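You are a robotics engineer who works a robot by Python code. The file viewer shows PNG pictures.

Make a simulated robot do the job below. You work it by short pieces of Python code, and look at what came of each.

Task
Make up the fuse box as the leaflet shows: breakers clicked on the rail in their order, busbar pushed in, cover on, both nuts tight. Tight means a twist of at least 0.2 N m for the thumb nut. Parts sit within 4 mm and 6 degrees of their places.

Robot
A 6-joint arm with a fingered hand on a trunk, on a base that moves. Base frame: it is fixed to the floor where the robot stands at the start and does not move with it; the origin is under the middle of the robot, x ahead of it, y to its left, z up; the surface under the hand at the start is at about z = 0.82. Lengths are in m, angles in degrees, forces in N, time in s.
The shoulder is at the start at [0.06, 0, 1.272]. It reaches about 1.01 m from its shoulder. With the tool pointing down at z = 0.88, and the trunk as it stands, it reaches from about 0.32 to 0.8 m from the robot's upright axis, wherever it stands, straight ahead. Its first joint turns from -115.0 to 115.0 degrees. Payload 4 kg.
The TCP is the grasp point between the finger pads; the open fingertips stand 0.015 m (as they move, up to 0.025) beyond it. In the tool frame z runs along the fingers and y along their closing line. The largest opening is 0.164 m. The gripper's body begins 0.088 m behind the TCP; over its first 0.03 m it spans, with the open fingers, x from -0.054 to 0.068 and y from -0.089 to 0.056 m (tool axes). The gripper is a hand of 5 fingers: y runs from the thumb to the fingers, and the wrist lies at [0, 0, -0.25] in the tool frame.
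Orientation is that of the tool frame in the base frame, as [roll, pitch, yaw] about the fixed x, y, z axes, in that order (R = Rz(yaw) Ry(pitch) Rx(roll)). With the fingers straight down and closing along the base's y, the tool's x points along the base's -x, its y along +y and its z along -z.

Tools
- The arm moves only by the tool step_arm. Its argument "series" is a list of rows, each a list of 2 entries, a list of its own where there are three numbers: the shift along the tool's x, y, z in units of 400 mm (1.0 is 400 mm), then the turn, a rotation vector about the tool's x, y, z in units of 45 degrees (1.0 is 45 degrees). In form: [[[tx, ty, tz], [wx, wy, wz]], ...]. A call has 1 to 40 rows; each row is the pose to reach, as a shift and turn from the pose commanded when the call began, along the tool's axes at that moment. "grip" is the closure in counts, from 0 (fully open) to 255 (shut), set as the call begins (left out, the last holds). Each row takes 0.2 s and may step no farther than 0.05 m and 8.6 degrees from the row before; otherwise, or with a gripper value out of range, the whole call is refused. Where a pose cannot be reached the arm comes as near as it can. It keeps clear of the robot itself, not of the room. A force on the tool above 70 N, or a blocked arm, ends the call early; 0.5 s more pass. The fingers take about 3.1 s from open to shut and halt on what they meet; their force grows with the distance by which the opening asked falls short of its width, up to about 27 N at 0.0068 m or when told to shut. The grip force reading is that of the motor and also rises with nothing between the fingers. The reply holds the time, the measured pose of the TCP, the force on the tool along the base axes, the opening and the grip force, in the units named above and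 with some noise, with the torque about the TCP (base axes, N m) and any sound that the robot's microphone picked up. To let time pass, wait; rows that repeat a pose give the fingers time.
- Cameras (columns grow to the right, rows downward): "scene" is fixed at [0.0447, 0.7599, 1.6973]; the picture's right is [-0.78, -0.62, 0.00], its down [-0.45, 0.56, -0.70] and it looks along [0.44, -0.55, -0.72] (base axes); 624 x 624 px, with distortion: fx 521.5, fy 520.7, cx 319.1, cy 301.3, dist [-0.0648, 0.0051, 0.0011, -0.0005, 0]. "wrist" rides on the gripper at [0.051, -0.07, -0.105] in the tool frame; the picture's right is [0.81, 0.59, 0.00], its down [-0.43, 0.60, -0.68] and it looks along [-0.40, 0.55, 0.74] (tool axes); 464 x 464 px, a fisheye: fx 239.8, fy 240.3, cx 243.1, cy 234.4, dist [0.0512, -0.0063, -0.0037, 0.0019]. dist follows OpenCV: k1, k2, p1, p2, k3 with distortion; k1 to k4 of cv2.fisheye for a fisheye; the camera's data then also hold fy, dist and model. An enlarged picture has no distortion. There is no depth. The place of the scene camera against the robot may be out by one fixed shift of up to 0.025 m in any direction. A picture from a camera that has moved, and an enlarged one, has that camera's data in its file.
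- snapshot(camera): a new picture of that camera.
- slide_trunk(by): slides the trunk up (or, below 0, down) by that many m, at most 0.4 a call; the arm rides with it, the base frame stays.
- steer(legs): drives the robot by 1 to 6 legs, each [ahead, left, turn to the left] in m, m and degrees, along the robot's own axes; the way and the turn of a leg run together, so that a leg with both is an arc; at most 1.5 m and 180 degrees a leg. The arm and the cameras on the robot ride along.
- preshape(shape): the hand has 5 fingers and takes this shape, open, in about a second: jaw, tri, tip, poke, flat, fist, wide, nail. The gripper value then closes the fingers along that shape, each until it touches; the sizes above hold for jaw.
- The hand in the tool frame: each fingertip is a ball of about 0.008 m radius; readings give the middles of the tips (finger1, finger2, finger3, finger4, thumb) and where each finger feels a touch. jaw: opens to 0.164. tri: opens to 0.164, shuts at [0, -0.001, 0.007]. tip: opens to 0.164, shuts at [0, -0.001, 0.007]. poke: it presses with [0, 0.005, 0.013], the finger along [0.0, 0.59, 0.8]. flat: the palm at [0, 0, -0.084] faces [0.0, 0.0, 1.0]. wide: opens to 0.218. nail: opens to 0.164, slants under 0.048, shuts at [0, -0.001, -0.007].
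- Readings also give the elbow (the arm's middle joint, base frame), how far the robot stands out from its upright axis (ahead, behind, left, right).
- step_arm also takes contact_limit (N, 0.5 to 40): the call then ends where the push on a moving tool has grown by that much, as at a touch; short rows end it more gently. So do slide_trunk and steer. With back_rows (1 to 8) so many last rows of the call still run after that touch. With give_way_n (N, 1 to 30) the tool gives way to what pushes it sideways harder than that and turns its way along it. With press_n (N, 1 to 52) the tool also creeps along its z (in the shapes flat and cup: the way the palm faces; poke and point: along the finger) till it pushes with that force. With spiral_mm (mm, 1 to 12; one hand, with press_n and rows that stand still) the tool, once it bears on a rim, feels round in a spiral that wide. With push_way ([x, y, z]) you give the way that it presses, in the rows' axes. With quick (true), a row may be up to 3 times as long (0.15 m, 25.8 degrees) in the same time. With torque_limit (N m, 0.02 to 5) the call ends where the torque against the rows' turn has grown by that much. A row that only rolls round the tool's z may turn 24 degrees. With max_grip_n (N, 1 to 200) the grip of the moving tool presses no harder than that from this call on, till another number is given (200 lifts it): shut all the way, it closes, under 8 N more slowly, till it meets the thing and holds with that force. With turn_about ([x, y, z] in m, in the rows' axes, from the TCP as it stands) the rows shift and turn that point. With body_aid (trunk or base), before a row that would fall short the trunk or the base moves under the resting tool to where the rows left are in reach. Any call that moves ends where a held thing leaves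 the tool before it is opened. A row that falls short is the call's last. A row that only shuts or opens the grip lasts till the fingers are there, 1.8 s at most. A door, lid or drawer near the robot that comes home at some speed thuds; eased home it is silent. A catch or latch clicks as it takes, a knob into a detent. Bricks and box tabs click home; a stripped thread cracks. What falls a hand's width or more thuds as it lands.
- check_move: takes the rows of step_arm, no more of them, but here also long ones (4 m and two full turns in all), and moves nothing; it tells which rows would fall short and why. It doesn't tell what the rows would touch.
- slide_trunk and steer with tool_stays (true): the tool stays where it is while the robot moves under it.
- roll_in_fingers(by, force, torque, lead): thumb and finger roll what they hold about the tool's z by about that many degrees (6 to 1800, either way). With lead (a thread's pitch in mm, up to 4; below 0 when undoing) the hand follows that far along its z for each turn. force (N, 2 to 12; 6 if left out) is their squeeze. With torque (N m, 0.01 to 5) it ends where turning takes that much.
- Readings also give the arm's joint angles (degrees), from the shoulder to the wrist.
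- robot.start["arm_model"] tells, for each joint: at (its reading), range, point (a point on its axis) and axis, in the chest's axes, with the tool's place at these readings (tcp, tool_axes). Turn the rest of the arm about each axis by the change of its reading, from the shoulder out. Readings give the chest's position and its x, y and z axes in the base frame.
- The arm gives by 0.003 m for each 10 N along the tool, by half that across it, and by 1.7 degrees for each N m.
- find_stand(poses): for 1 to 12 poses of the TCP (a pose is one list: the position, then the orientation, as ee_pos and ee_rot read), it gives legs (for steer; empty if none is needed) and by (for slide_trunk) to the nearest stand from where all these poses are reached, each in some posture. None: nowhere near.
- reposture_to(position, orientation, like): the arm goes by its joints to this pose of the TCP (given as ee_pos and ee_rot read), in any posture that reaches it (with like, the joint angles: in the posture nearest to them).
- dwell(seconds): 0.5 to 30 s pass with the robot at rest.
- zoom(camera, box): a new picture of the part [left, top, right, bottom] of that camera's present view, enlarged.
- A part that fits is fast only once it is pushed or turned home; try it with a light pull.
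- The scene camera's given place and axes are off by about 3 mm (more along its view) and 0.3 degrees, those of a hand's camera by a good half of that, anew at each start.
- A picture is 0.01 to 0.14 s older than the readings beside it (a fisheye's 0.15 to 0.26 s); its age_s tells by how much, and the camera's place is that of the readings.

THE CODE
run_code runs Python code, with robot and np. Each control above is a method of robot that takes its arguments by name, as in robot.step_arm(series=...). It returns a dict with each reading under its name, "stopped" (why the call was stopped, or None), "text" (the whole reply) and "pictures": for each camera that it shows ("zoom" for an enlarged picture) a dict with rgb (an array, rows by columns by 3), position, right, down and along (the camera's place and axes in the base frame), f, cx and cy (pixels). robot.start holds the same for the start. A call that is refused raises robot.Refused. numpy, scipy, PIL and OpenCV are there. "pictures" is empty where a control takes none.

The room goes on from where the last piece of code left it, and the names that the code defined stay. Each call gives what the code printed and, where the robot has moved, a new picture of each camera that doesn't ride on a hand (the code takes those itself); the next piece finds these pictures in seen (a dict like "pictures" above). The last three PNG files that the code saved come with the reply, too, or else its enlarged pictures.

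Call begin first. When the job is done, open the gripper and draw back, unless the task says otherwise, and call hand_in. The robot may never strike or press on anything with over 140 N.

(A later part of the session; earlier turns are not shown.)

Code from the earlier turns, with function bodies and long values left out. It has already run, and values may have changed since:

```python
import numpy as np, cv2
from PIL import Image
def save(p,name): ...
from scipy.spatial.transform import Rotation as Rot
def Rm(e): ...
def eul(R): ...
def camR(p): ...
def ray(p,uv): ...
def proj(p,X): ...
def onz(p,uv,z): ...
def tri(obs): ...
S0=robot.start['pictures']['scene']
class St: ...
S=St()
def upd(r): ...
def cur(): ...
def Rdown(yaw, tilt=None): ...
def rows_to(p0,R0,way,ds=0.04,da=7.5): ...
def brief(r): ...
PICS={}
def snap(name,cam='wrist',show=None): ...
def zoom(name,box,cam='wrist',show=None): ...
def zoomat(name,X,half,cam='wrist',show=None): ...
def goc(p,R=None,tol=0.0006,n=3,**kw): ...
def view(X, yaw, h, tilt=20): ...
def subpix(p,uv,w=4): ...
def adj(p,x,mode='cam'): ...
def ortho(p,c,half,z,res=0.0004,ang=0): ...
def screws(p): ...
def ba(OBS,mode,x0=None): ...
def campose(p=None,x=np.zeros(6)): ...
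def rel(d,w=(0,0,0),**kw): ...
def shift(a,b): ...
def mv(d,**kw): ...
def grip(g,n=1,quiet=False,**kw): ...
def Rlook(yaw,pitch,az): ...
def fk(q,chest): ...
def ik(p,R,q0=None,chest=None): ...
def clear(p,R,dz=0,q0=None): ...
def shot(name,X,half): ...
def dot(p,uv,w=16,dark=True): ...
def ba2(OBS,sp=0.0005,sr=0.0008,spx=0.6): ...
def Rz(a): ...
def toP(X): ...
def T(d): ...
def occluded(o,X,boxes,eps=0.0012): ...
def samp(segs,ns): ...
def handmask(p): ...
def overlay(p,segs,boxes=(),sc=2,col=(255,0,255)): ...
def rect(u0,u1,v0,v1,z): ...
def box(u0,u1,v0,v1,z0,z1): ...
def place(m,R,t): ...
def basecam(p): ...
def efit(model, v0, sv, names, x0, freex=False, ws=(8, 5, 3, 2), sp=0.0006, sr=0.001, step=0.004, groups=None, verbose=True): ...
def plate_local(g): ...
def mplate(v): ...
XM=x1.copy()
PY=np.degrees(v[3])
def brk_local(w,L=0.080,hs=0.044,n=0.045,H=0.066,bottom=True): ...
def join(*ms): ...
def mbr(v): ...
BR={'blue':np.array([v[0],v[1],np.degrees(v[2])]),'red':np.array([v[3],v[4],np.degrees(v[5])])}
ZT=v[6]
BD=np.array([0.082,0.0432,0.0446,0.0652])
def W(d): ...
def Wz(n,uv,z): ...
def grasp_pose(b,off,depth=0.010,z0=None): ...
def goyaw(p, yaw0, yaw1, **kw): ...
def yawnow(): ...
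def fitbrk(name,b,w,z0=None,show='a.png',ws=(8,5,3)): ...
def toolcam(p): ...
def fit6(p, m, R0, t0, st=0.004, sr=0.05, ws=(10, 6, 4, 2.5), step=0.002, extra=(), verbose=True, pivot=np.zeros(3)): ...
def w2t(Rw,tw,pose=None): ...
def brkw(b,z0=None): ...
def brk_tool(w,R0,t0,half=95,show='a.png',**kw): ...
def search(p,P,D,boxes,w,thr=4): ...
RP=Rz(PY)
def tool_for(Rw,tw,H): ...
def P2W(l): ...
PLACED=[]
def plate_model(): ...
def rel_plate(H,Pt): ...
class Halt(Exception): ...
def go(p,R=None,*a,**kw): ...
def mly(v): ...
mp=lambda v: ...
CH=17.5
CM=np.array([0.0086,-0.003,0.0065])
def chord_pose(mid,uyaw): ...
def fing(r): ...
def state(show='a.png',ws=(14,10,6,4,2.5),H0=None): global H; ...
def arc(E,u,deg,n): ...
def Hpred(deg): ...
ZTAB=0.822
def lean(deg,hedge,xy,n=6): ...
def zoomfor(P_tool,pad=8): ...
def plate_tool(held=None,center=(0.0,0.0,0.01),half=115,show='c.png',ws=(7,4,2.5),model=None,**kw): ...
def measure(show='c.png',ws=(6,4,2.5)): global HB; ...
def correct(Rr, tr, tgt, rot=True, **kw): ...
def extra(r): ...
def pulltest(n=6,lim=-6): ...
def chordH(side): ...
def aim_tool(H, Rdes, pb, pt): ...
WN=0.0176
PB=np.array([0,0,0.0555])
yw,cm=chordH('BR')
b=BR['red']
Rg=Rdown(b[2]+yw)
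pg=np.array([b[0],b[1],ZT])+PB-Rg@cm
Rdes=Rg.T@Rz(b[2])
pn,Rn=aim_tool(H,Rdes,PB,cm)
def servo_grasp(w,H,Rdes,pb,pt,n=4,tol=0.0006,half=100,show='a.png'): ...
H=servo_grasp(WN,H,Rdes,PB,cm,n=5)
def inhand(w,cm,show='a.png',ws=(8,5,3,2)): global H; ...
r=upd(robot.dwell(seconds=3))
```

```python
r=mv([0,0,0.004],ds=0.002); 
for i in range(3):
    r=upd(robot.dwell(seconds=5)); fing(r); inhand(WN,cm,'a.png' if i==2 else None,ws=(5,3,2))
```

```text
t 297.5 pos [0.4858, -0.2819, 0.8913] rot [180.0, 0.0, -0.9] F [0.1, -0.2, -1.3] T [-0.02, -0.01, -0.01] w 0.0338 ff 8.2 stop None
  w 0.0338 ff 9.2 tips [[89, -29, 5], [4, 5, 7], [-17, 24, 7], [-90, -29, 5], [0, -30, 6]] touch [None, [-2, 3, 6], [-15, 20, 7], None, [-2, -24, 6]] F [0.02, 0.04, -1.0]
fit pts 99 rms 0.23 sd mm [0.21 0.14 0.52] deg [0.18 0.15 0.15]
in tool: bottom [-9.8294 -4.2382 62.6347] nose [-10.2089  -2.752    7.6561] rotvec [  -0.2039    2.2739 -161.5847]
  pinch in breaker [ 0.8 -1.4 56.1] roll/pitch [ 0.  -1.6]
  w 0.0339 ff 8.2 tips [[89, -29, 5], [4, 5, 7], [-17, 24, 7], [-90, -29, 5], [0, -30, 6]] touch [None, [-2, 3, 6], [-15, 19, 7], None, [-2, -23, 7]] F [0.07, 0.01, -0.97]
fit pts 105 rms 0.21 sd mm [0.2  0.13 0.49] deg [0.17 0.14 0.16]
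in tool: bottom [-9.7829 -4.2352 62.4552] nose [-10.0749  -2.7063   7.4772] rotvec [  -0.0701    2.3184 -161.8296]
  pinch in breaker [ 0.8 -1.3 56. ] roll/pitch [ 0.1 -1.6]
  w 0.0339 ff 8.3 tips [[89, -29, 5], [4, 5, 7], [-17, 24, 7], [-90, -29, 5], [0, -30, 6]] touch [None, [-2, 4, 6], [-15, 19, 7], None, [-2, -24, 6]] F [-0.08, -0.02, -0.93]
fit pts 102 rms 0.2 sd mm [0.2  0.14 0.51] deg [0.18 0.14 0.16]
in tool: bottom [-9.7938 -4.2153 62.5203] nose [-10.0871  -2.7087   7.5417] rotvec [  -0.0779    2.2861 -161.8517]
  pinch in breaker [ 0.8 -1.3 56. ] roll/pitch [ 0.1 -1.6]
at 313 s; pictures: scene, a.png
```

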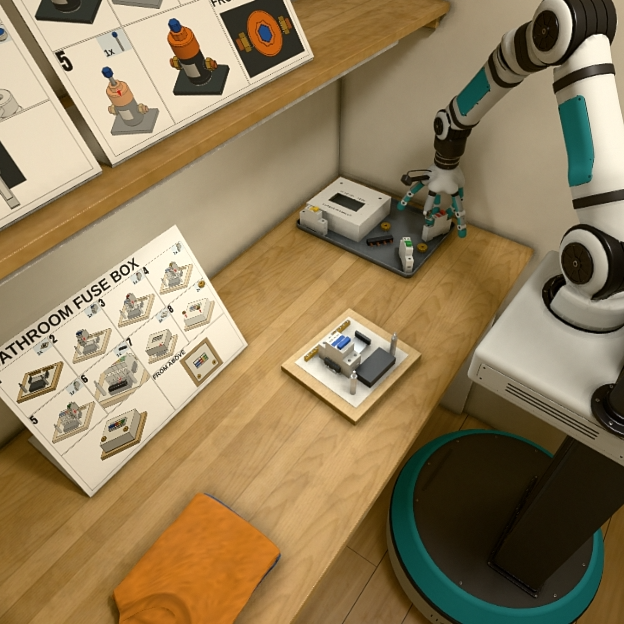

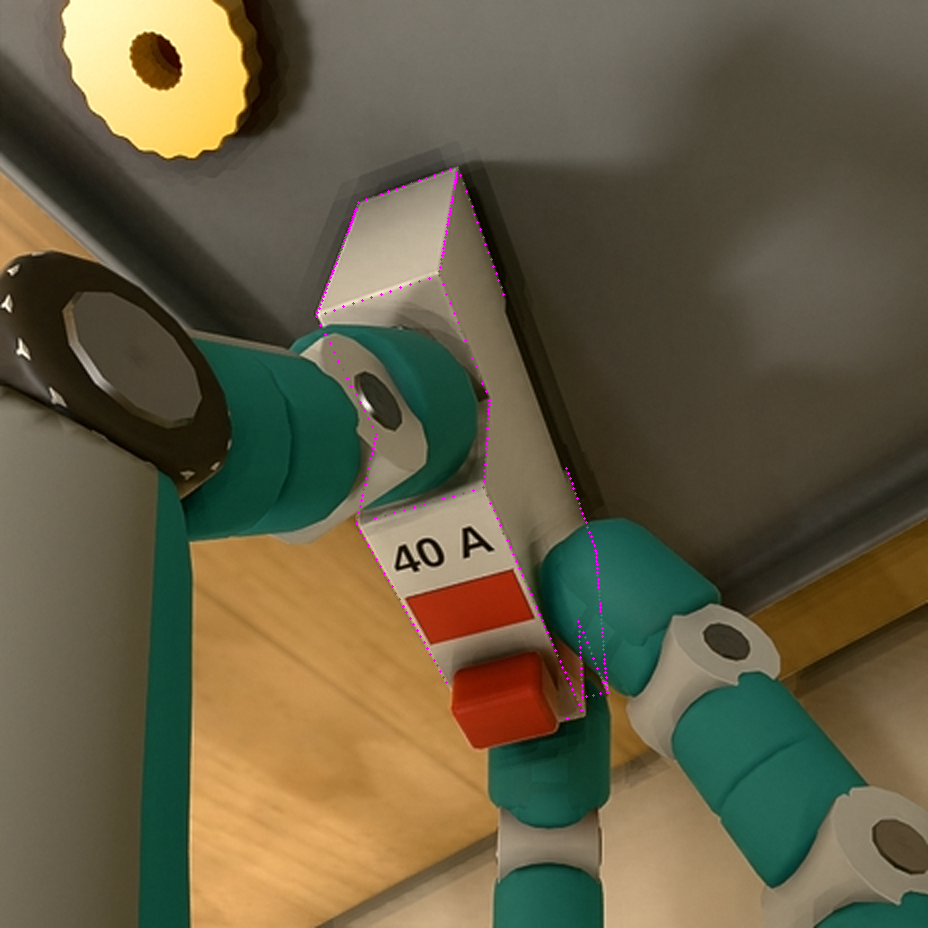

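```python
y0=yawnow(); print(y0)
r=go([S.cp[0],S.cp[1]+0.003,0.93],ds=0.01)
r=go([0.385,-0.24,0.93],ds=0.015)
r=go([0.39,-0.02,0.93],ds=0.015); fing(r)
r=goyaw([0.40,-0.02,0.93],y0,PY+chordH('BR')[0],da=5); fing(r); print(r['joint angles'])
upd(robot.dwell(seconds=0.5)); inhand(WN,cm,ws=(6,4,2))
```

```text
-181.18585124291698
t 313.8 pos [0.4851, -0.276, 0.9287] rot [180.0, 0.0, -0.9] F [-0.1, 0.9, -0.8] T [-0.01, 0.0, 0.02] w 0.0348 ff 12.2 stop None
t 315.7 pos [0.386, -0.2403, 0.9298] rot [179.9, -0.1, -0.9] F [0.6, -0.1, -0.6] T [-0.04, 0.01, -0.01] w 0.0344 ff 11.9 stop None
t 319.7 pos [0.3916, -0.0203, 0.9289] rot [180.0, 0.0, -0.9] F [0.4, -0.3, -1.2] T [0.02, -0.03, 0.01] w 0.0348 ff 12.2 stop None
  w 0.0348 ff 12.2 tips [[89, -29, 5], [4, 5, 7], [-17, 24, 6], [-90, -29, 5], [0, -30, 5]] touch [None, [-2, 2, 6], [-15, 19, 6], None, [-2, -24, 4]] F [0.4, -0.3, -1.2]
t 331.5 pos [0.4, -0.0184, 0.9296] rot [-179.8, -1.5, -98.0] F [-0.4, 0.4, -0.6] T [-0.02, 0.01, -0.01] w 0.0348 ff 12.2 stop None
  w 0.0348 ff 12.2 tips [[89, -29, 5], [4, 5, 7], [-16, 24, 6], [-90, -29, 5], [0, -30, 5]] touch [None, [-2, 3, 6], [-15, 18, 6], None, [-2, -24, 6]] F [-0.4, 0.4, -0.6]
[2.2, 9.4, 0.0, 139.4, -2.6, 31.2, -172.0]
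fit pts 98 rms 0.32 sd mm [0.23 0.18 0.61] deg [0.24 0.17 0.14]
in tool: bottom [-9.1223 -3.5176 62.5476] nose [-10.3563  -2.6394   7.5685] rotvec [  -1.6018    1.5846 -161.4737]
  pinch in breaker [ 0.9 -1.6 56. ] roll/pitch [-1.4 -1.4]
at 332 s; pictures: scene, a.png
```

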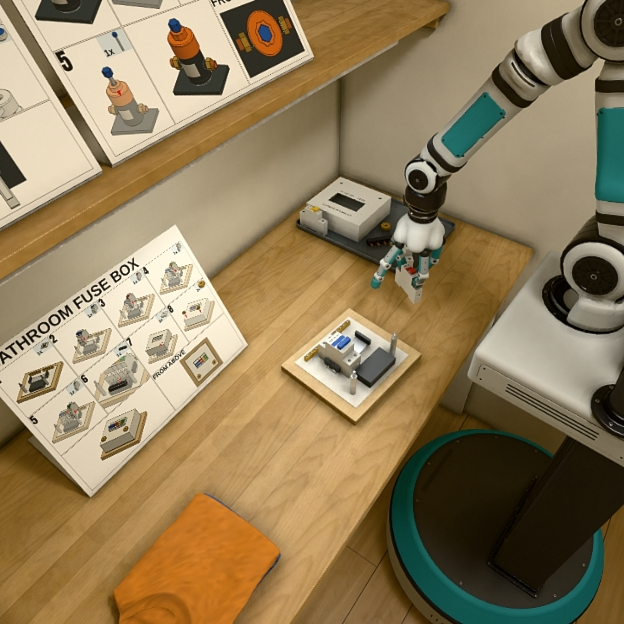

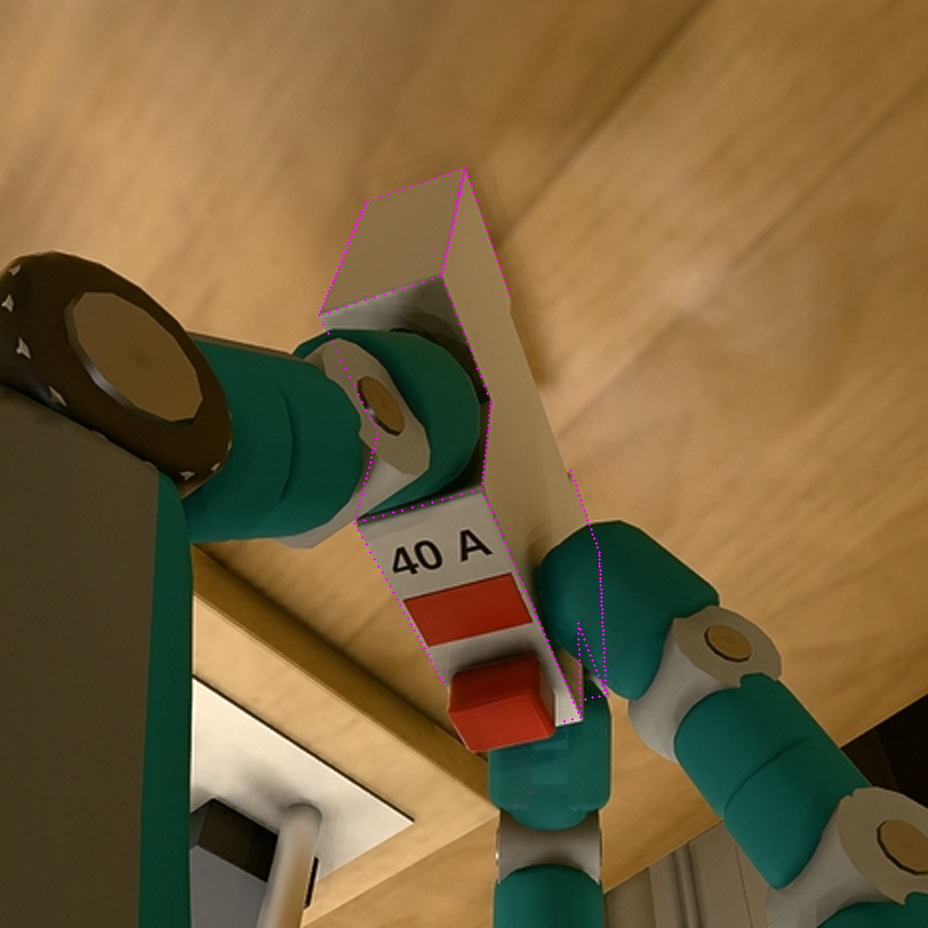

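```python
print(eul(S.cR))
r=upd(robot.step_arm(series=[[[0,0,0],[0,0,5*(i+1)/45]] for i in range(6)])); brief(r); r=upd(robot.dwell(seconds=0.5)); brief(r)
S.cp,S.cR=cur()
HB=H; HW=WN; HV=0.0
pt,Rt=tool_for(RP,P2W([0.012,-0.004,0.035]),HB); print(pt,eul(Rt),clear(pt,Rt))
print(robot.check_move(series=rows_to(S.cp,S.cR,[(pt+[0,0,0.02],S.cR),(pt,Rt),(pt-[0,0,0.033],Rt)]))['text'])
```

```text
[-180.       -0.4565  -82.8153]
t 333.7 pos [0.3999, -0.0186, 0.9294] rot [-179.4, -1.0, -128.0] F [0.1, -1.1, -1.2] T [-0.01, 0.01, -0.01] w 0.0348 ff 11.8 stop None
t 334.2 pos [0.3999, -0.0186, 0.9293] rot [-179.4, -0.9, -128.0] F [0.0, -0.6, -1.1] T [0.0, 0.03, 0.01] w 0.0348 ff 11.8 stop None
[0.4117 0.1897 0.9393] [179.0849   1.2857 -75.3071] {'q': array([ -27.,   16.,    0.,  128.,    2.,   37., -169.]), 'err': np.float64(0.0), 'shelf': 0.164, 'elbow': array([0.178, 0.061, 1.493])}
every row is in reach
fingertips at the last pose, as now bent (base frame): [[0.462, 0.111, 0.899], [0.408, 0.185, 0.9], [0.384, 0.199, 0.901], [0.417, 0.284, 0.903], [0.44, 0.198, 0.901]]
at 334 s; pictures: scene
```

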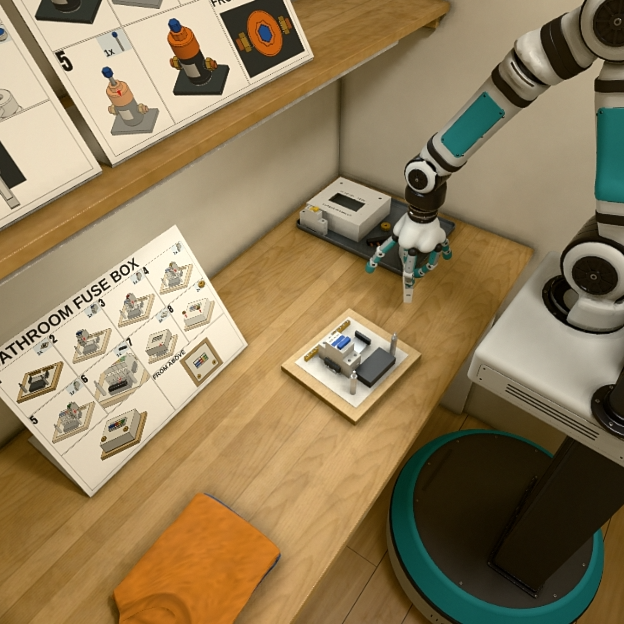

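```python
pt,Rt=tool_for(RP,P2W([0.012,-0.006,0.030]),HB)
go([0.405,0.05,0.985],ds=0.015)
go([pt[0],pt[1]-0.01,0.985],ds=0.015)
r=go([pt[0],pt[1],0.985],Rt,da=5); print(r['joint angles'])
r=go(pt,Rt,contact_limit=3); fing(r)
Rr,tr=measure()
```

```text
t 335.8 pos [0.4046, 0.0518, 0.9846] rot [-179.4, -1.2, -128.1] F [-0.9, -0.3, -1.1] T [-0.06, -0.01, 0.0] w 0.0348 ff 12.2 stop None
t 338.0 pos [0.4115, 0.1784, 0.9855] rot [-179.3, -0.8, -127.9] F [0.0, 0.9, -1.1] T [-0.01, -0.01, -0.01] w 0.0348 ff 12.2 stop None
t 340.6 pos [0.4109, 0.1869, 0.9848] rot [179.0, 1.0, -75.2] F [0.1, 0.3, -0.2] T [-0.01, 0.0, 0.0] w 0.0348 ff 11.6 stop None
[-27.1, 9.5, 0.0, 127.6, 1.7, 43.6, -168.9]
t 343.1 pos [0.4124, 0.1893, 0.9353] rot [179.4, 1.3, -75.3] F [-0.2, -0.6, -0.6] T [-0.02, -0.01, 0.02] w 0.0348 ff 12.2 stop None
  w 0.0348 ff 12.2 tips [[89, -29, 5], [4, 5, 7], [-16, 24, 6], [-90, -29, 5], [0, -30, 5]] touch [None, [-2, 3, 6], [-15, 19, 6], None, [-2, -24, 6]] F [-0.2, -0.6, -0.6]
fit pts 103 rms 0.29 sd mm [0.19 0.12 0.45] deg [0.16 0.14 0.16]
in tool: bottom [-8.6127 -3.555  61.5492] nose [-9.8863 -3.1444  6.5655] rotvec [  -1.7759    0.9047 -161.7309]
fit pts 233 rms 0.27 sd mm [0.07 0.04 0.17] deg [0.1  0.12 0.05]
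in plate frame: pos mm [12.911  -5.3804 31.074 ] rotvec [-0.2965  0.2135  0.1083]
at 344 s; pictures: scene, b.png, c.png
```

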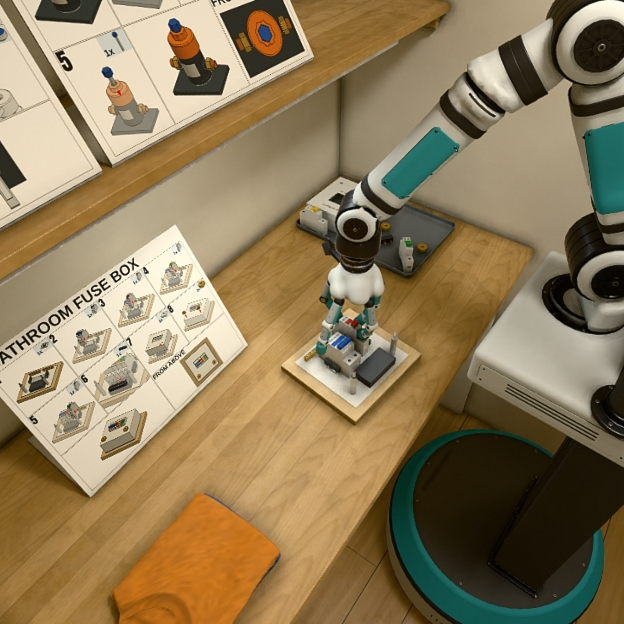

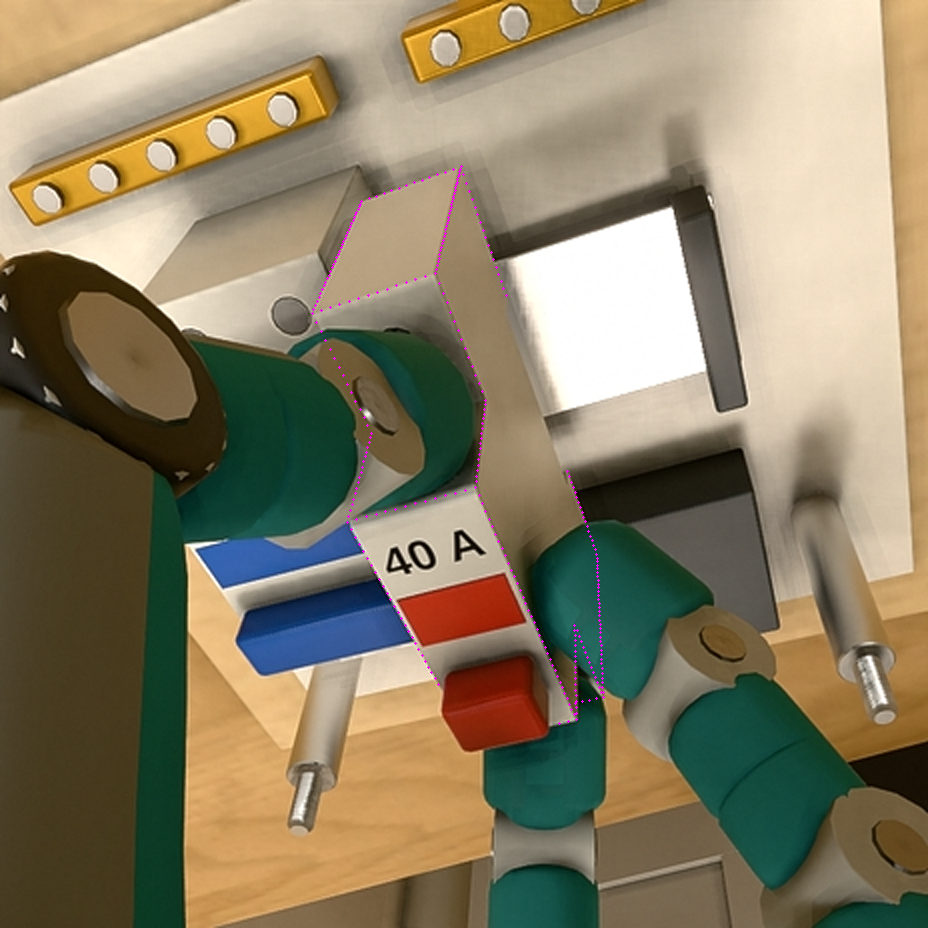

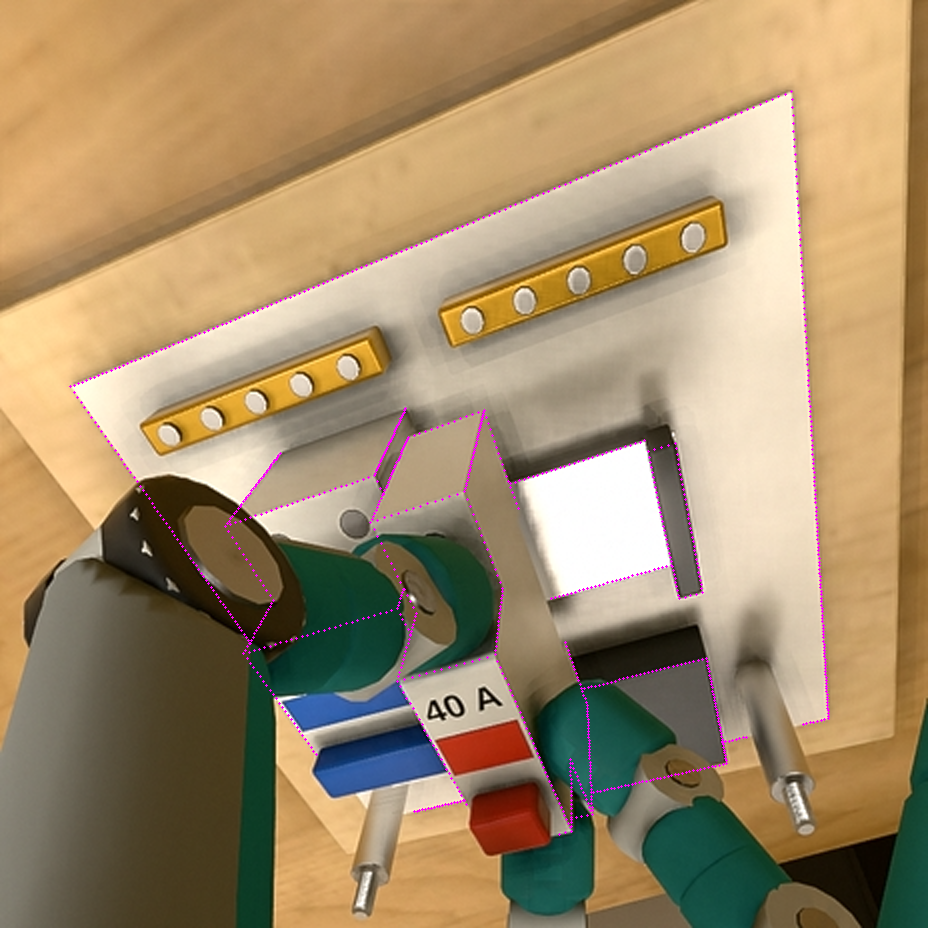

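```python
r=correct(Rr,tr,[0.012,-0.002,0.012],rot=False,contact_limit=3); Rr,tr=measure(None)
r=correct(Rr,tr,[0.012,-0.0004,0.0105],rot=False,contact_limit=3); Rr,tr=measure(None)
if abs(tr[0]-0.012)>0.0006 or abs(tr[1]+0.0003)>0.0006:
    r=correct(Rr,tr,[0.012,-0.0003,0.0095],rot=False,contact_limit=3); Rr,tr=measure(None)
r=correct(Rr,tr,[0.012,-0.0002,0.002],rot=False,contact_limit=3,ds=0.002); print(extra(r)); Rr,tr=measure(); fing(S.last)
```

```text
t 344.9 pos [0.4122, 0.1929, 0.9149] rot [179.4, 1.3, -75.3] F [-0.3, 0.5, -1.1] T [0.0, 0.0, 0.02] w 0.0348 ff 12.4 stop None
fit pts 104 rms 0.34 sd mm [0.22 0.13 0.54] deg [0.16 0.15 0.16]
in tool: bottom [-8.6774 -3.4622 61.8251] nose [-9.993  -3.129   6.8419] rotvec [  -1.8588    0.7985 -161.9201]
fit pts 196 rms 0.32 sd mm [0.07 0.05 0.16] deg [0.12 0.14 0.05]
in plate frame: pos mm [12.1132 -2.1345 11.8467] rotvec [-0.3271  0.2753  0.2945]
t 345.9 pos [0.411, 0.1944, 0.9149] rot [179.4, 1.3, -75.3] F [0.1, -0.5, -1.1] T [-0.01, 0.01, -0.02] w 0.0348 ff 11.8 stop None
fit pts 107 rms 0.37 sd mm [0.23 0.13 0.55] deg [0.17 0.16 0.15]
in tool: bottom [-8.7209 -3.426  61.9625] nose [-10.0564  -3.1059   6.9796] rotvec [  -1.8916    0.7836 -161.9491]
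fit pts 185 rms 0.24 sd mm [0.07 0.05 0.16] deg [0.1  0.14 0.05]
in plate frame: pos mm [11.5019 -0.949  10.4018] rotvec [-0.4626  0.2473  0.3427]
t 347.1 pos [0.4123, 0.1944, 0.9136] rot [179.4, 1.3, -75.3] F [0.3, -0.4, -0.5] T [-0.02, 0.03, -0.02] w 0.0348 ff 12.1 stop None
fit pts 109 rms 0.35 sd mm [0.23 0.12 0.53] deg [0.16 0.16 0.16]
in tool: bottom [-8.674  -3.3731 61.8247] nose [-9.9941 -3.1496  6.841 ] rotvec [  -1.8909    0.6384 -161.9019]
fit pts 192 rms 0.3 sd mm [0.07 0.05 0.17] deg [0.11 0.14 0.05]
in plate frame: pos mm [12.7197 -0.6659  9.8866] rotvec [-0.4471  0.3474  0.2884]
t 348.8 pos [0.4093, 0.1934, 0.9058] rot [179.4, 1.3, -75.3] F [1.1, 0.6, -1.2] T [0.01, 0.01, -0.02] w 0.0349 ff 11.8 stop None
[]
fit pts 96 rms 0.37 sd mm [0.24 0.15 0.52] deg [0.24 0.19 0.24]
in tool: bottom [-9.162  -3.435  61.5962] nose [-10.14    -2.6345   6.6107] rotvec [  -1.2569    1.4063 -162.1675]
fit pts 181 rms 0.28 sd mm [0.07 0.05 0.17] deg [0.12 0.13 0.05]
in plate frame: pos mm [10.9866 -0.7949  2.5332] rotvec [ 0.086  -0.0479  0.5275]
  w 0.0349 ff 11.6 tips [[89, -29, 5], [4, 5, 7], [-16, 24, 6], [-90, -29, 5], [0, -30, 5]] touch [None, [-2, 3, 6], [-14, 18, 6], None, [-3, -24, 5]] F [0.27, -0.24, -1.46]
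at 349 s; pictures: scene, b.png, c.png
```

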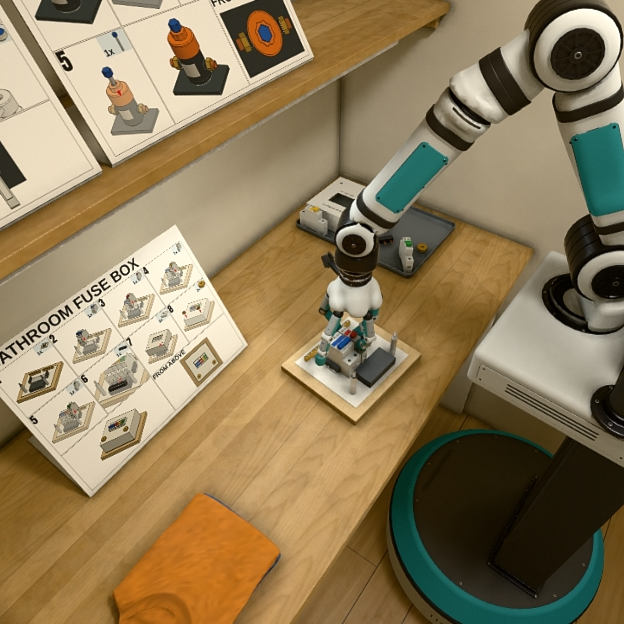

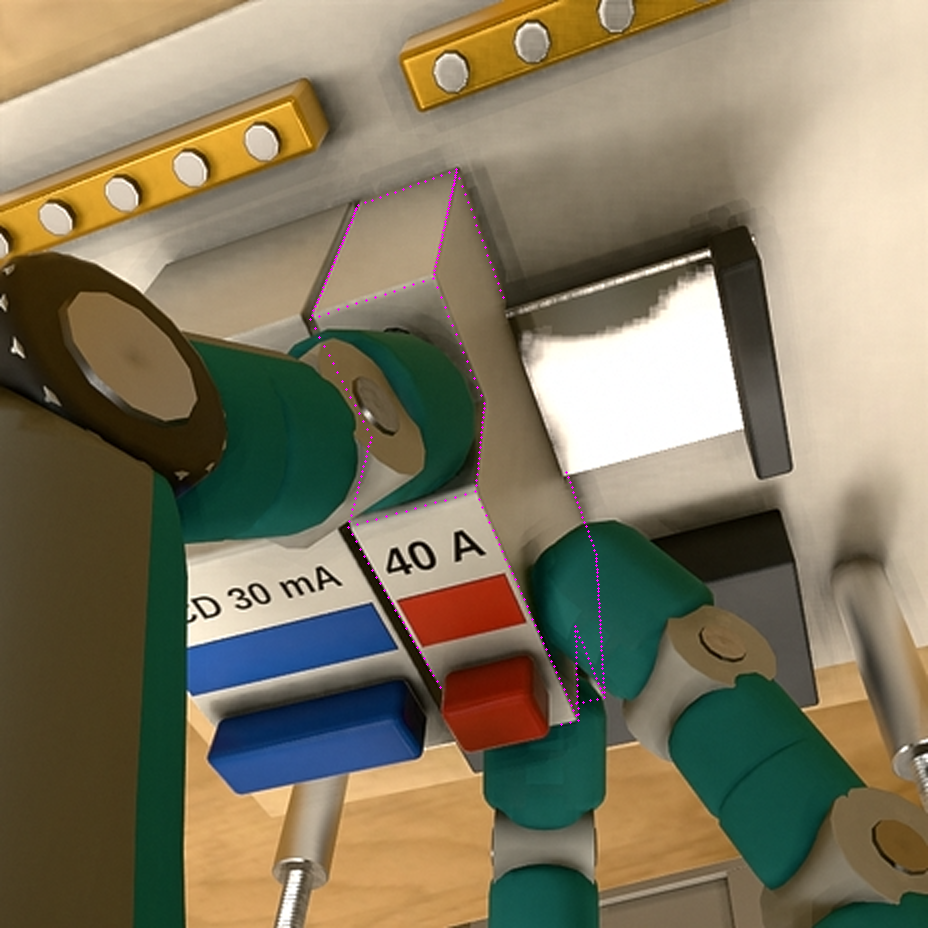

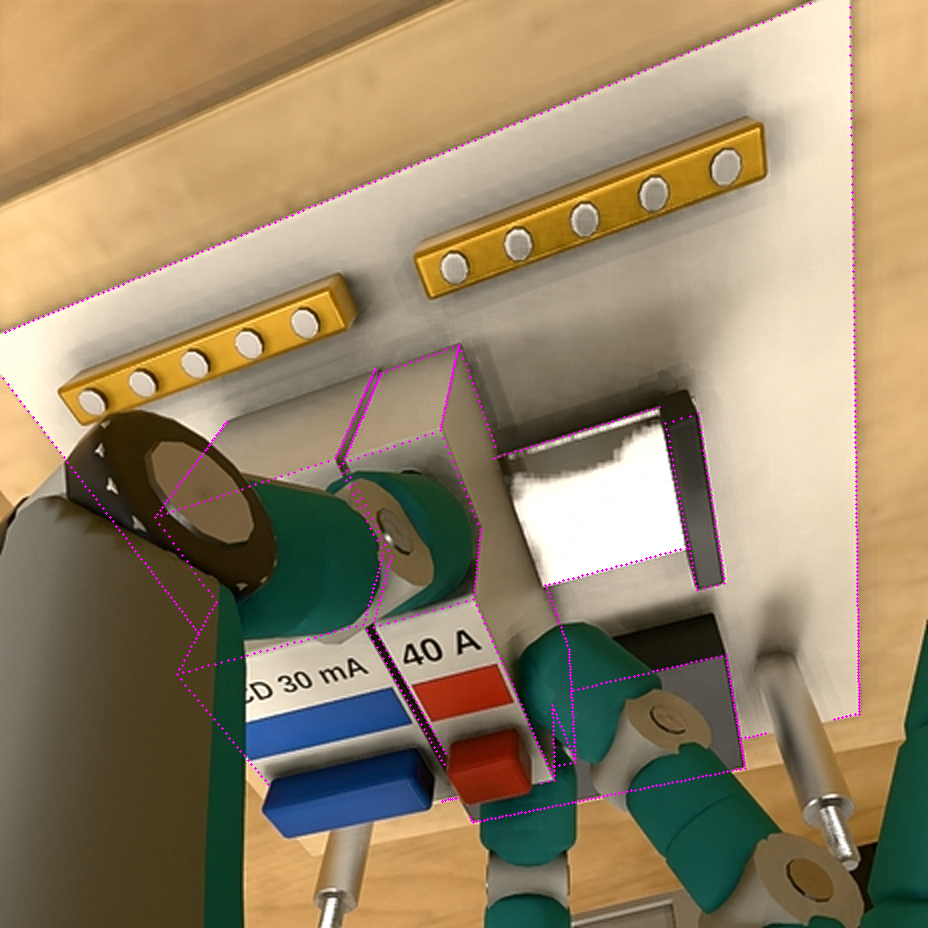

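```python
def pressclick(n=8,fmax=14,d=(0,0,-0.001)):
    for i in range(n):
        r=mv(d,hold=2,quiet=True); print(i,r['ee_pos'],r.get('mean force'),r['stopped'],extra(r))
        if extra(r) or r['mean force'][2]>fmax: break
    return bool(extra(r))
r=mv(RP@[0.0006,0.0009,0],hold=2); Rr,tr=measure(None)
ok=pressclick(); Rr,tr=measure(); fing(S.last)
```

```text
t 350.0 pos [0.4113, 0.1951, 0.9058] rot [179.3, 1.3, -75.3] F [-2.3, -0.6, -1.3] T [-0.01, 0.03, 0.02] w 0.0349 ff 12.3 stop None
fit pts 96 rms 0.4 sd mm [0.21 0.15 0.49] deg [0.2  0.16 0.19]
in tool: bottom [-9.0826 -3.3852 62.9095] nose [-10.6746  -2.2577   7.9441] rotvec [  -2.0683    2.0363 -161.4871]
fit pts 201 rms 0.31 sd mm [0.05 0.04 0.15] deg [0.11 0.11 0.04]
in plate frame: pos mm [12.1305  0.6737  0.9132] rotvec [-0.4792 -0.6072 -0.1189]
0 [0.4113, 0.1952, 0.9058] [-0.51, -0.56, -0.87] None []
1 [0.4106, 0.1941, 0.9042] [-2.94, 0.05, 3.26] None ['heard: snap']
fit pts 94 rms 0.43 sd mm [0.23 0.15 0.52] deg [0.23 0.17 0.19]
in tool: bottom [-9.6214 -3.4483 62.407 ] nose [-10.9785  -1.7547   7.4498] rotvec [  -1.5817    2.8117 -161.2818]
fit pts 196 rms 0.33 sd mm [0.05 0.04 0.16] deg [0.11 0.11 0.05]
in plate frame: pos mm [11.7881  1.0682  0.6668] rotvec [-0.0772 -1.1232 -0.2666]
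  w 0.0354 ff 12.5 tips [[89, -29, 5], [4, 5, 7], [-18, 24, 7], [-90, -29, 5], [0, -27, 5]] touch [None, [-2, 2, 5], [-15, 20, 6], None, [-2, -23, 5]] F [-2.81, 0.31, 3.11]
at 352 s; pictures: scene, b.png, c.png
```

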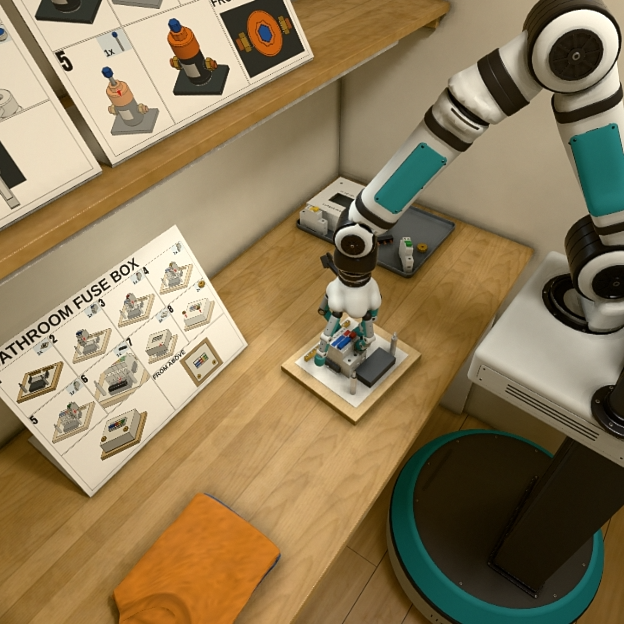

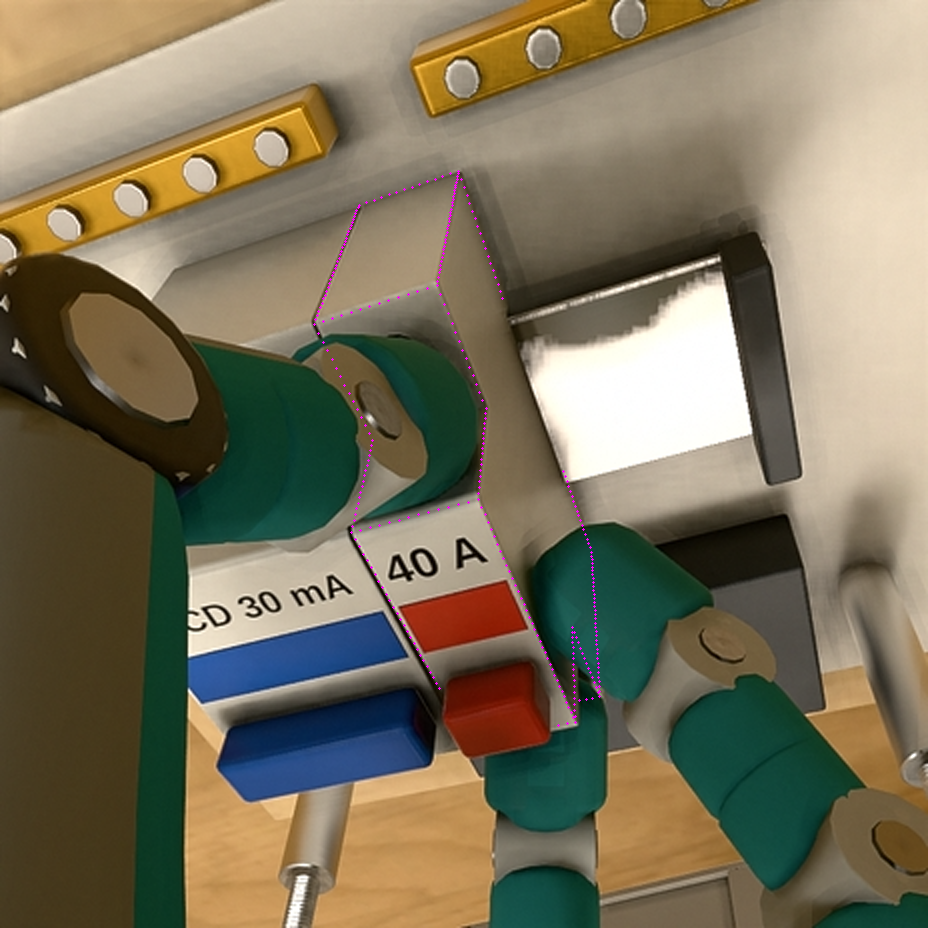

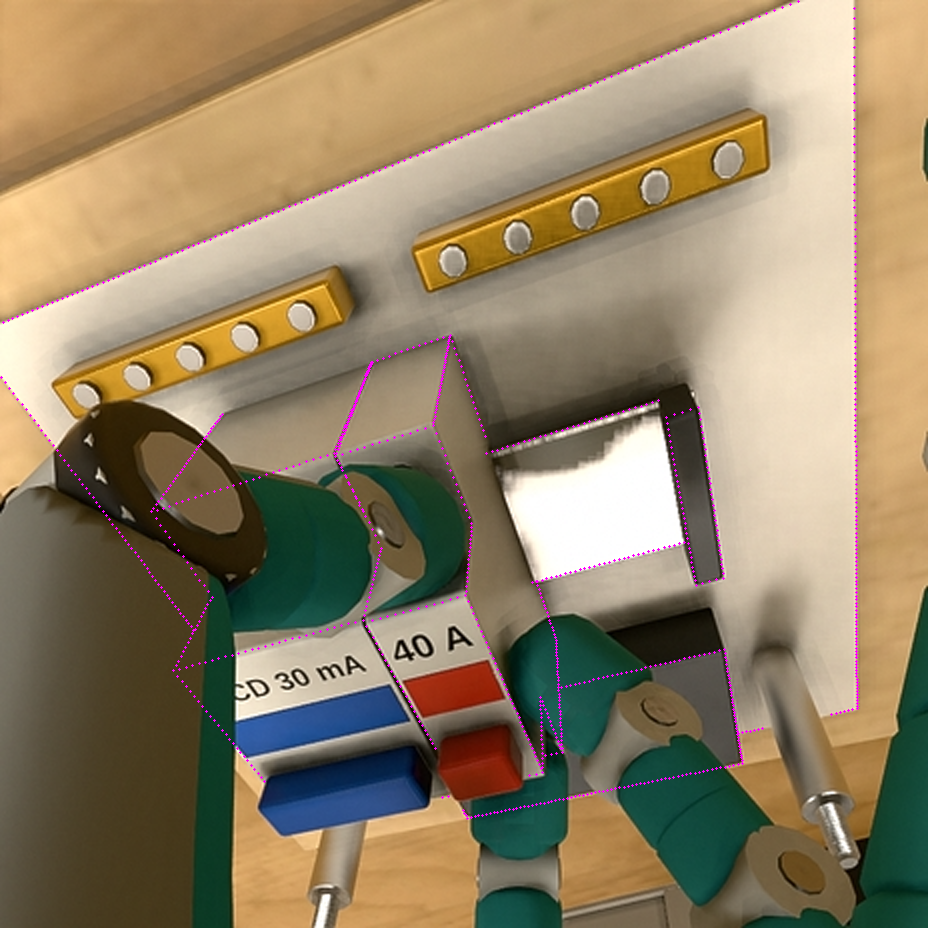

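```python
up=pulltest(6,-3.5); mv([0,0,-0.001],quiet=True)
r=grip(160,2,max_grip_n=200); print(extra(r))
mv([0,0,0.08],ds=0.02)
PLACED.append((WN,np.eye(3),np.array([0.012,0.0,0.0027])))
Pt=plate_tool(center=(0.01,0,0.02),half=80)
for dz in [0,-0.05,-0.1]:
    for p in [(0.75,-0.09,0.89),(0.75,-0.09,0.94),(0.70,-0.1,0.96),(0.71,-0.2,0.90),(0.71,-0.2,0.95)]:
        print(dz,p,clear(p,Rdown(-72),dz,q0=[10,50,0,60,0,60,-30]))
```

```text
pull 0 [-1.63, -0.31, -0.15] None []
pull 1 [-0.66, 1.75, 0.04] None []
pull 2 [-0.35, -0.06, -2.56] None []
pull 3 [-1.91, 1.15, -5.34] None []
t 358.4 pos [0.4119, 0.1947, 0.9056] rot [179.4, 1.3, -75.3] F [-0.7, 0.9, -0.1] T [-0.02, -0.01, 0.05] w 0.0627 ff 0.1 stop None
[]
t 359.6 pos [0.4114, 0.1968, 0.9866] rot [179.5, 1.3, -75.3] F [-0.1, 0.1, -0.7] T [0.02, -0.02, 0.01] w 0.0619 ff 0.1 stop None
fit pts 377 rms 0.37 sd mm [0.04 0.03 0.11] deg [0.06 0.05 0.04]
0 (0.75, -0.09, 0.89) {'q': array([  7.,  60.,  -0.,  59.,  -0.,  61., -25.]), 'err': np.float64(0.0), 'shelf': 0.051, 'elbow': array([ 0.382, -0.042,  1.305])}
0 (0.75, -0.09, 0.94) {'q': array([  7.,  56.,   0.,  59.,  -0.,  65., -25.]), 'err': np.float64(0.0), 'shelf': 0.02, 'elbow': array([ 0.371, -0.041,  1.328])}
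0 (0.7, -0.1, 0.96) {'q': array([  9.,  46.,  -0.,  74.,  -0.,  60., -27.]), 'err': np.float64(0.0), 'shelf': 0.005, 'elbow': array([ 0.336, -0.044,  1.381])}
0 (0.71, -0.2, 0.9) {'q': array([ 17.,  56.,   0.,  65.,  -0.,  59., -35.]), 'err': np.float64(0.0), 'shelf': 0.049, 'elbow': array([ 0.36 , -0.093,  1.327])}
0 (0.71, -0.2, 0.95) {'q': array([ 17.,  52.,   0.,  65.,  -0.,  63., -35.]), 'err': np.float64(0.0), 'shelf': 0.018, 'elbow': array([ 0.349, -0.089,  1.348])}
-0.05 (0.75, -0.09, 0.89) {'q': array([  7.,  56.,   0.,  59.,  -0.,  65., -25.]), 'err': np.float64(0.0), 'shelf': 0.067, 'elbow': array([ 0.371, -0.041,  1.278])}
-0.05 (0.75, -0.09, 0.94) {'q': array([  7.,  53.,   0.,  58.,  -0.,  69., -25.]), 'err': np.float64(0.0), 'shelf': 0.037, 'elbow': array([ 0.361, -0.04 ,  1.296])}
-0.05 (0.7, -0.1, 0.96) {'q': array([  9.,  43.,  -0.,  73.,  -0.,  65., -27.]), 'err': np.float64(0.0), 'shelf': 0.018, 'elbow': array([ 0.323, -0.042,  1.348])}
-0.05 (0.71, -0.2, 0.9) {'q': array([ 17.,  52.,   0.,  65.,  -0.,  63., -35.]), 'err': np.float64(0.0), 'shelf': 0.064, 'elbow': array([ 0.349, -0.089,  1.298])}
-0.05 (0.71, -0.2, 0.95) {'q': array([ 17.,  49.,   0.,  63.,  -0.,  68., -35.]), 'err': np.float64(0.0), 'shelf': 0.032, 'elbow': array([ 0.338, -0.086,  1.316])}
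-0.1 (0.75, -0.09, 0.89) {'q': array([  7.,  53.,   0.,  58.,  -0.,  69., -25.]), 'err': np.float64(0.0), 'shelf': 0.085, 'elbow': array([ 0.361, -0.04 ,  1.246])}
-0.1 (0.75, -0.09, 0.94) {'q': array([  7.,  50.,   0.,  55.,  -0.,  75., -25.]), 'err': np.float64(0.0), 'shelf': 0.055, 'elbow': array([ 0.353, -0.039,  1.259])}
-0.1 (0.7, -0.1, 0.96) {'q': array([  9.,  40.,   0.,  70.,  -0.,  70., -27.]), 'err': np.float64(0.0), 'shelf': 0.032, 'elbow': array([ 0.311, -0.04 ,  1.31 ])}
-0.1 (0.71, -0.2, 0.9) {'q': array([ 17.,  49.,  -0.,  63.,  -0.,  68., -35.]), 'err': np.float64(0.0), 'shelf': 0.08, 'elbow': array([ 0.338, -0.086,  1.266])}
-0.1 (0.71, -0.2, 0.95) {'q': array([ 17.,  47.,   0.,  60.,  -0.,  73., -35.]), 'err': np.float64(0.0), 'shelf': 0.047, 'elbow': array([ 0.329, -0.083,  1.279])}
at 360 s; pictures: scene, c.png
```

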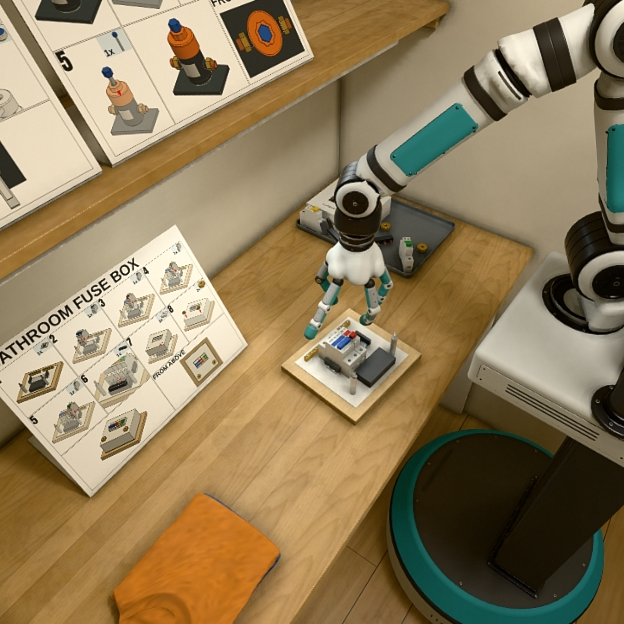

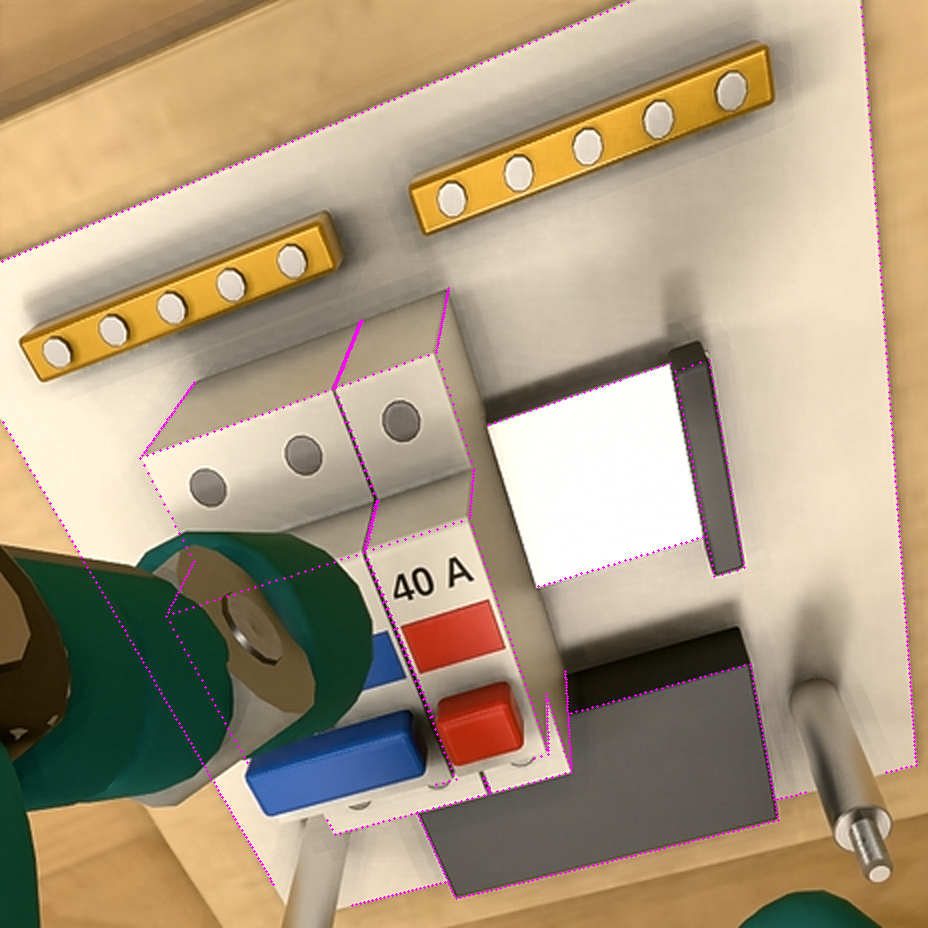

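```python
S1=dict(S0); S1['position']=S0['position']+np.array([0,0,0.108])
print('chest corner at start',tri([(S0,(482,335)),(S1,(468,377))]),tri([(S0,(570,205)),(S1,(552,251))]))
print([Wz('tf1',uv,ZTAB) for uv in []], onz(S0,(440,402),ZTAB),onz(S0,(490,312),ZTAB))
```

```text
chest corner at start (array([0.172 , 0.2005, 1.0937]), [0.39, 0.39]) (array([ 0.1705, -0.1213,  1.1595]), [0.45, 0.45])
[] [0.2161 0.1614 0.822 ] [ 0.2468 -0.1272  0.822 ]
at 360 s; pictures: none, as the robot has not moved
```

```python
goyaw([0.47,0.02,0.98],yawnow(),-72)
r=upd(robot.slide_trunk(by=-0.09,tool_stays=True)); brief(r); S.cp,_=cur()
for i,(p,yw) in enumerate([((0.66,-0.05,0.945),-72),((0.70,-0.10,0.945),-120),((0.69,-0.17,0.945),-40)]):
    c=clear(p,Rdown(yw)); print(c); assert c['shelf']>0.02
    go(p,Rdown(yw),ds=0.025); upd(robot.dwell(seconds=0.5))
    snap('yf%d'%i); shot('y%d'%i,[0.747,-0.098,0.865],65); shot('c%d'%i,[0.70,-0.20,0.88],135)
yl=np.array([0.7475,-0.098,0.3])
my=lambda v: place(brk_local(WN,*BD),Rz(np.degrees(v[2])),[v[0],v[1],v[3]])
v,_,Q,sd=efit(my,[yl[0],yl[1],0,ZT],[.005,.005,.05,.002],['y0','y1','y2'],XM,ws=(10,6,4,3),step=0.002); print(v,np.degrees(v[2]))
Image.fromarray(np.hstack([overlay(Q[n],*my(v),sc=1) for n in ['y0','y1','y2']])).save('a.png')
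Image.fromarray(np.hstack([PICS[n]['rgb'] for n in ['c0','c1','c2']])).save('b.png')
```

```text
t 365.2 pos [0.4728, 0.0203, 0.9829] rot [-179.9, -0.2, 107.8] F [0.4, 1.0, -0.7] T [-0.04, 0.0, -0.03] w 0.0619 ff 0.2 stop None
t 367.1 pos [0.4717, 0.02, 0.9836] rot [180.0, -0.2, 108.1] F [-0.3, 0.1, -0.1] T [0.02, 0.0, 0.01] w 0.0619 ff 0.0 stop None
{'q': array([  5.,  33.,  -0.,  84.,  -0.,  62., -23.]), 'err': np.float64(0.0), 'shelf': 0.041, 'elbow': array([ 0.285, -0.02 ,  1.349])}
t 369.3 pos [0.6616, -0.052, 0.945] rot [-179.8, -0.3, 108.0] F [0.0, 0.3, -0.3] T [0.03, -0.01, -0.04] w 0.0619 ff 0.1 stop None
{'q': array([ 9., 41.,  0., 73., -0., 67., 21.]), 'err': np.float64(0.0), 'shelf': 0.038, 'elbow': array([ 0.318, -0.041,  1.319])}
t 371.6 pos [0.6992, -0.0982, 0.9441] rot [179.9, 0.1, 60.1] F [0.1, 0.4, -0.9] T [-0.03, -0.04, 0.0] w 0.0619 ff 0.0 stop None
{'q': array([ 15.,  41.,  -0.,  71.,  -0.,  67., -65.]), 'err': np.float64(0.0), 'shelf': 0.042, 'elbow': array([ 0.315, -0.07 ,  1.315])}
t 374.8 pos [0.6903, -0.1691, 0.945] rot [-180.0, 0.0, 140.1] F [1.5, -0.6, -0.4] T [-0.04, 0.01, 0.04] w 0.0619 ff 0.1 stop None
pts 415 rms 0.4
[ 0.7497 -0.0971 -0.0166  0.8262] -0.9501605174321187
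at 375 s; pictures: scene, a.png, b.png
```

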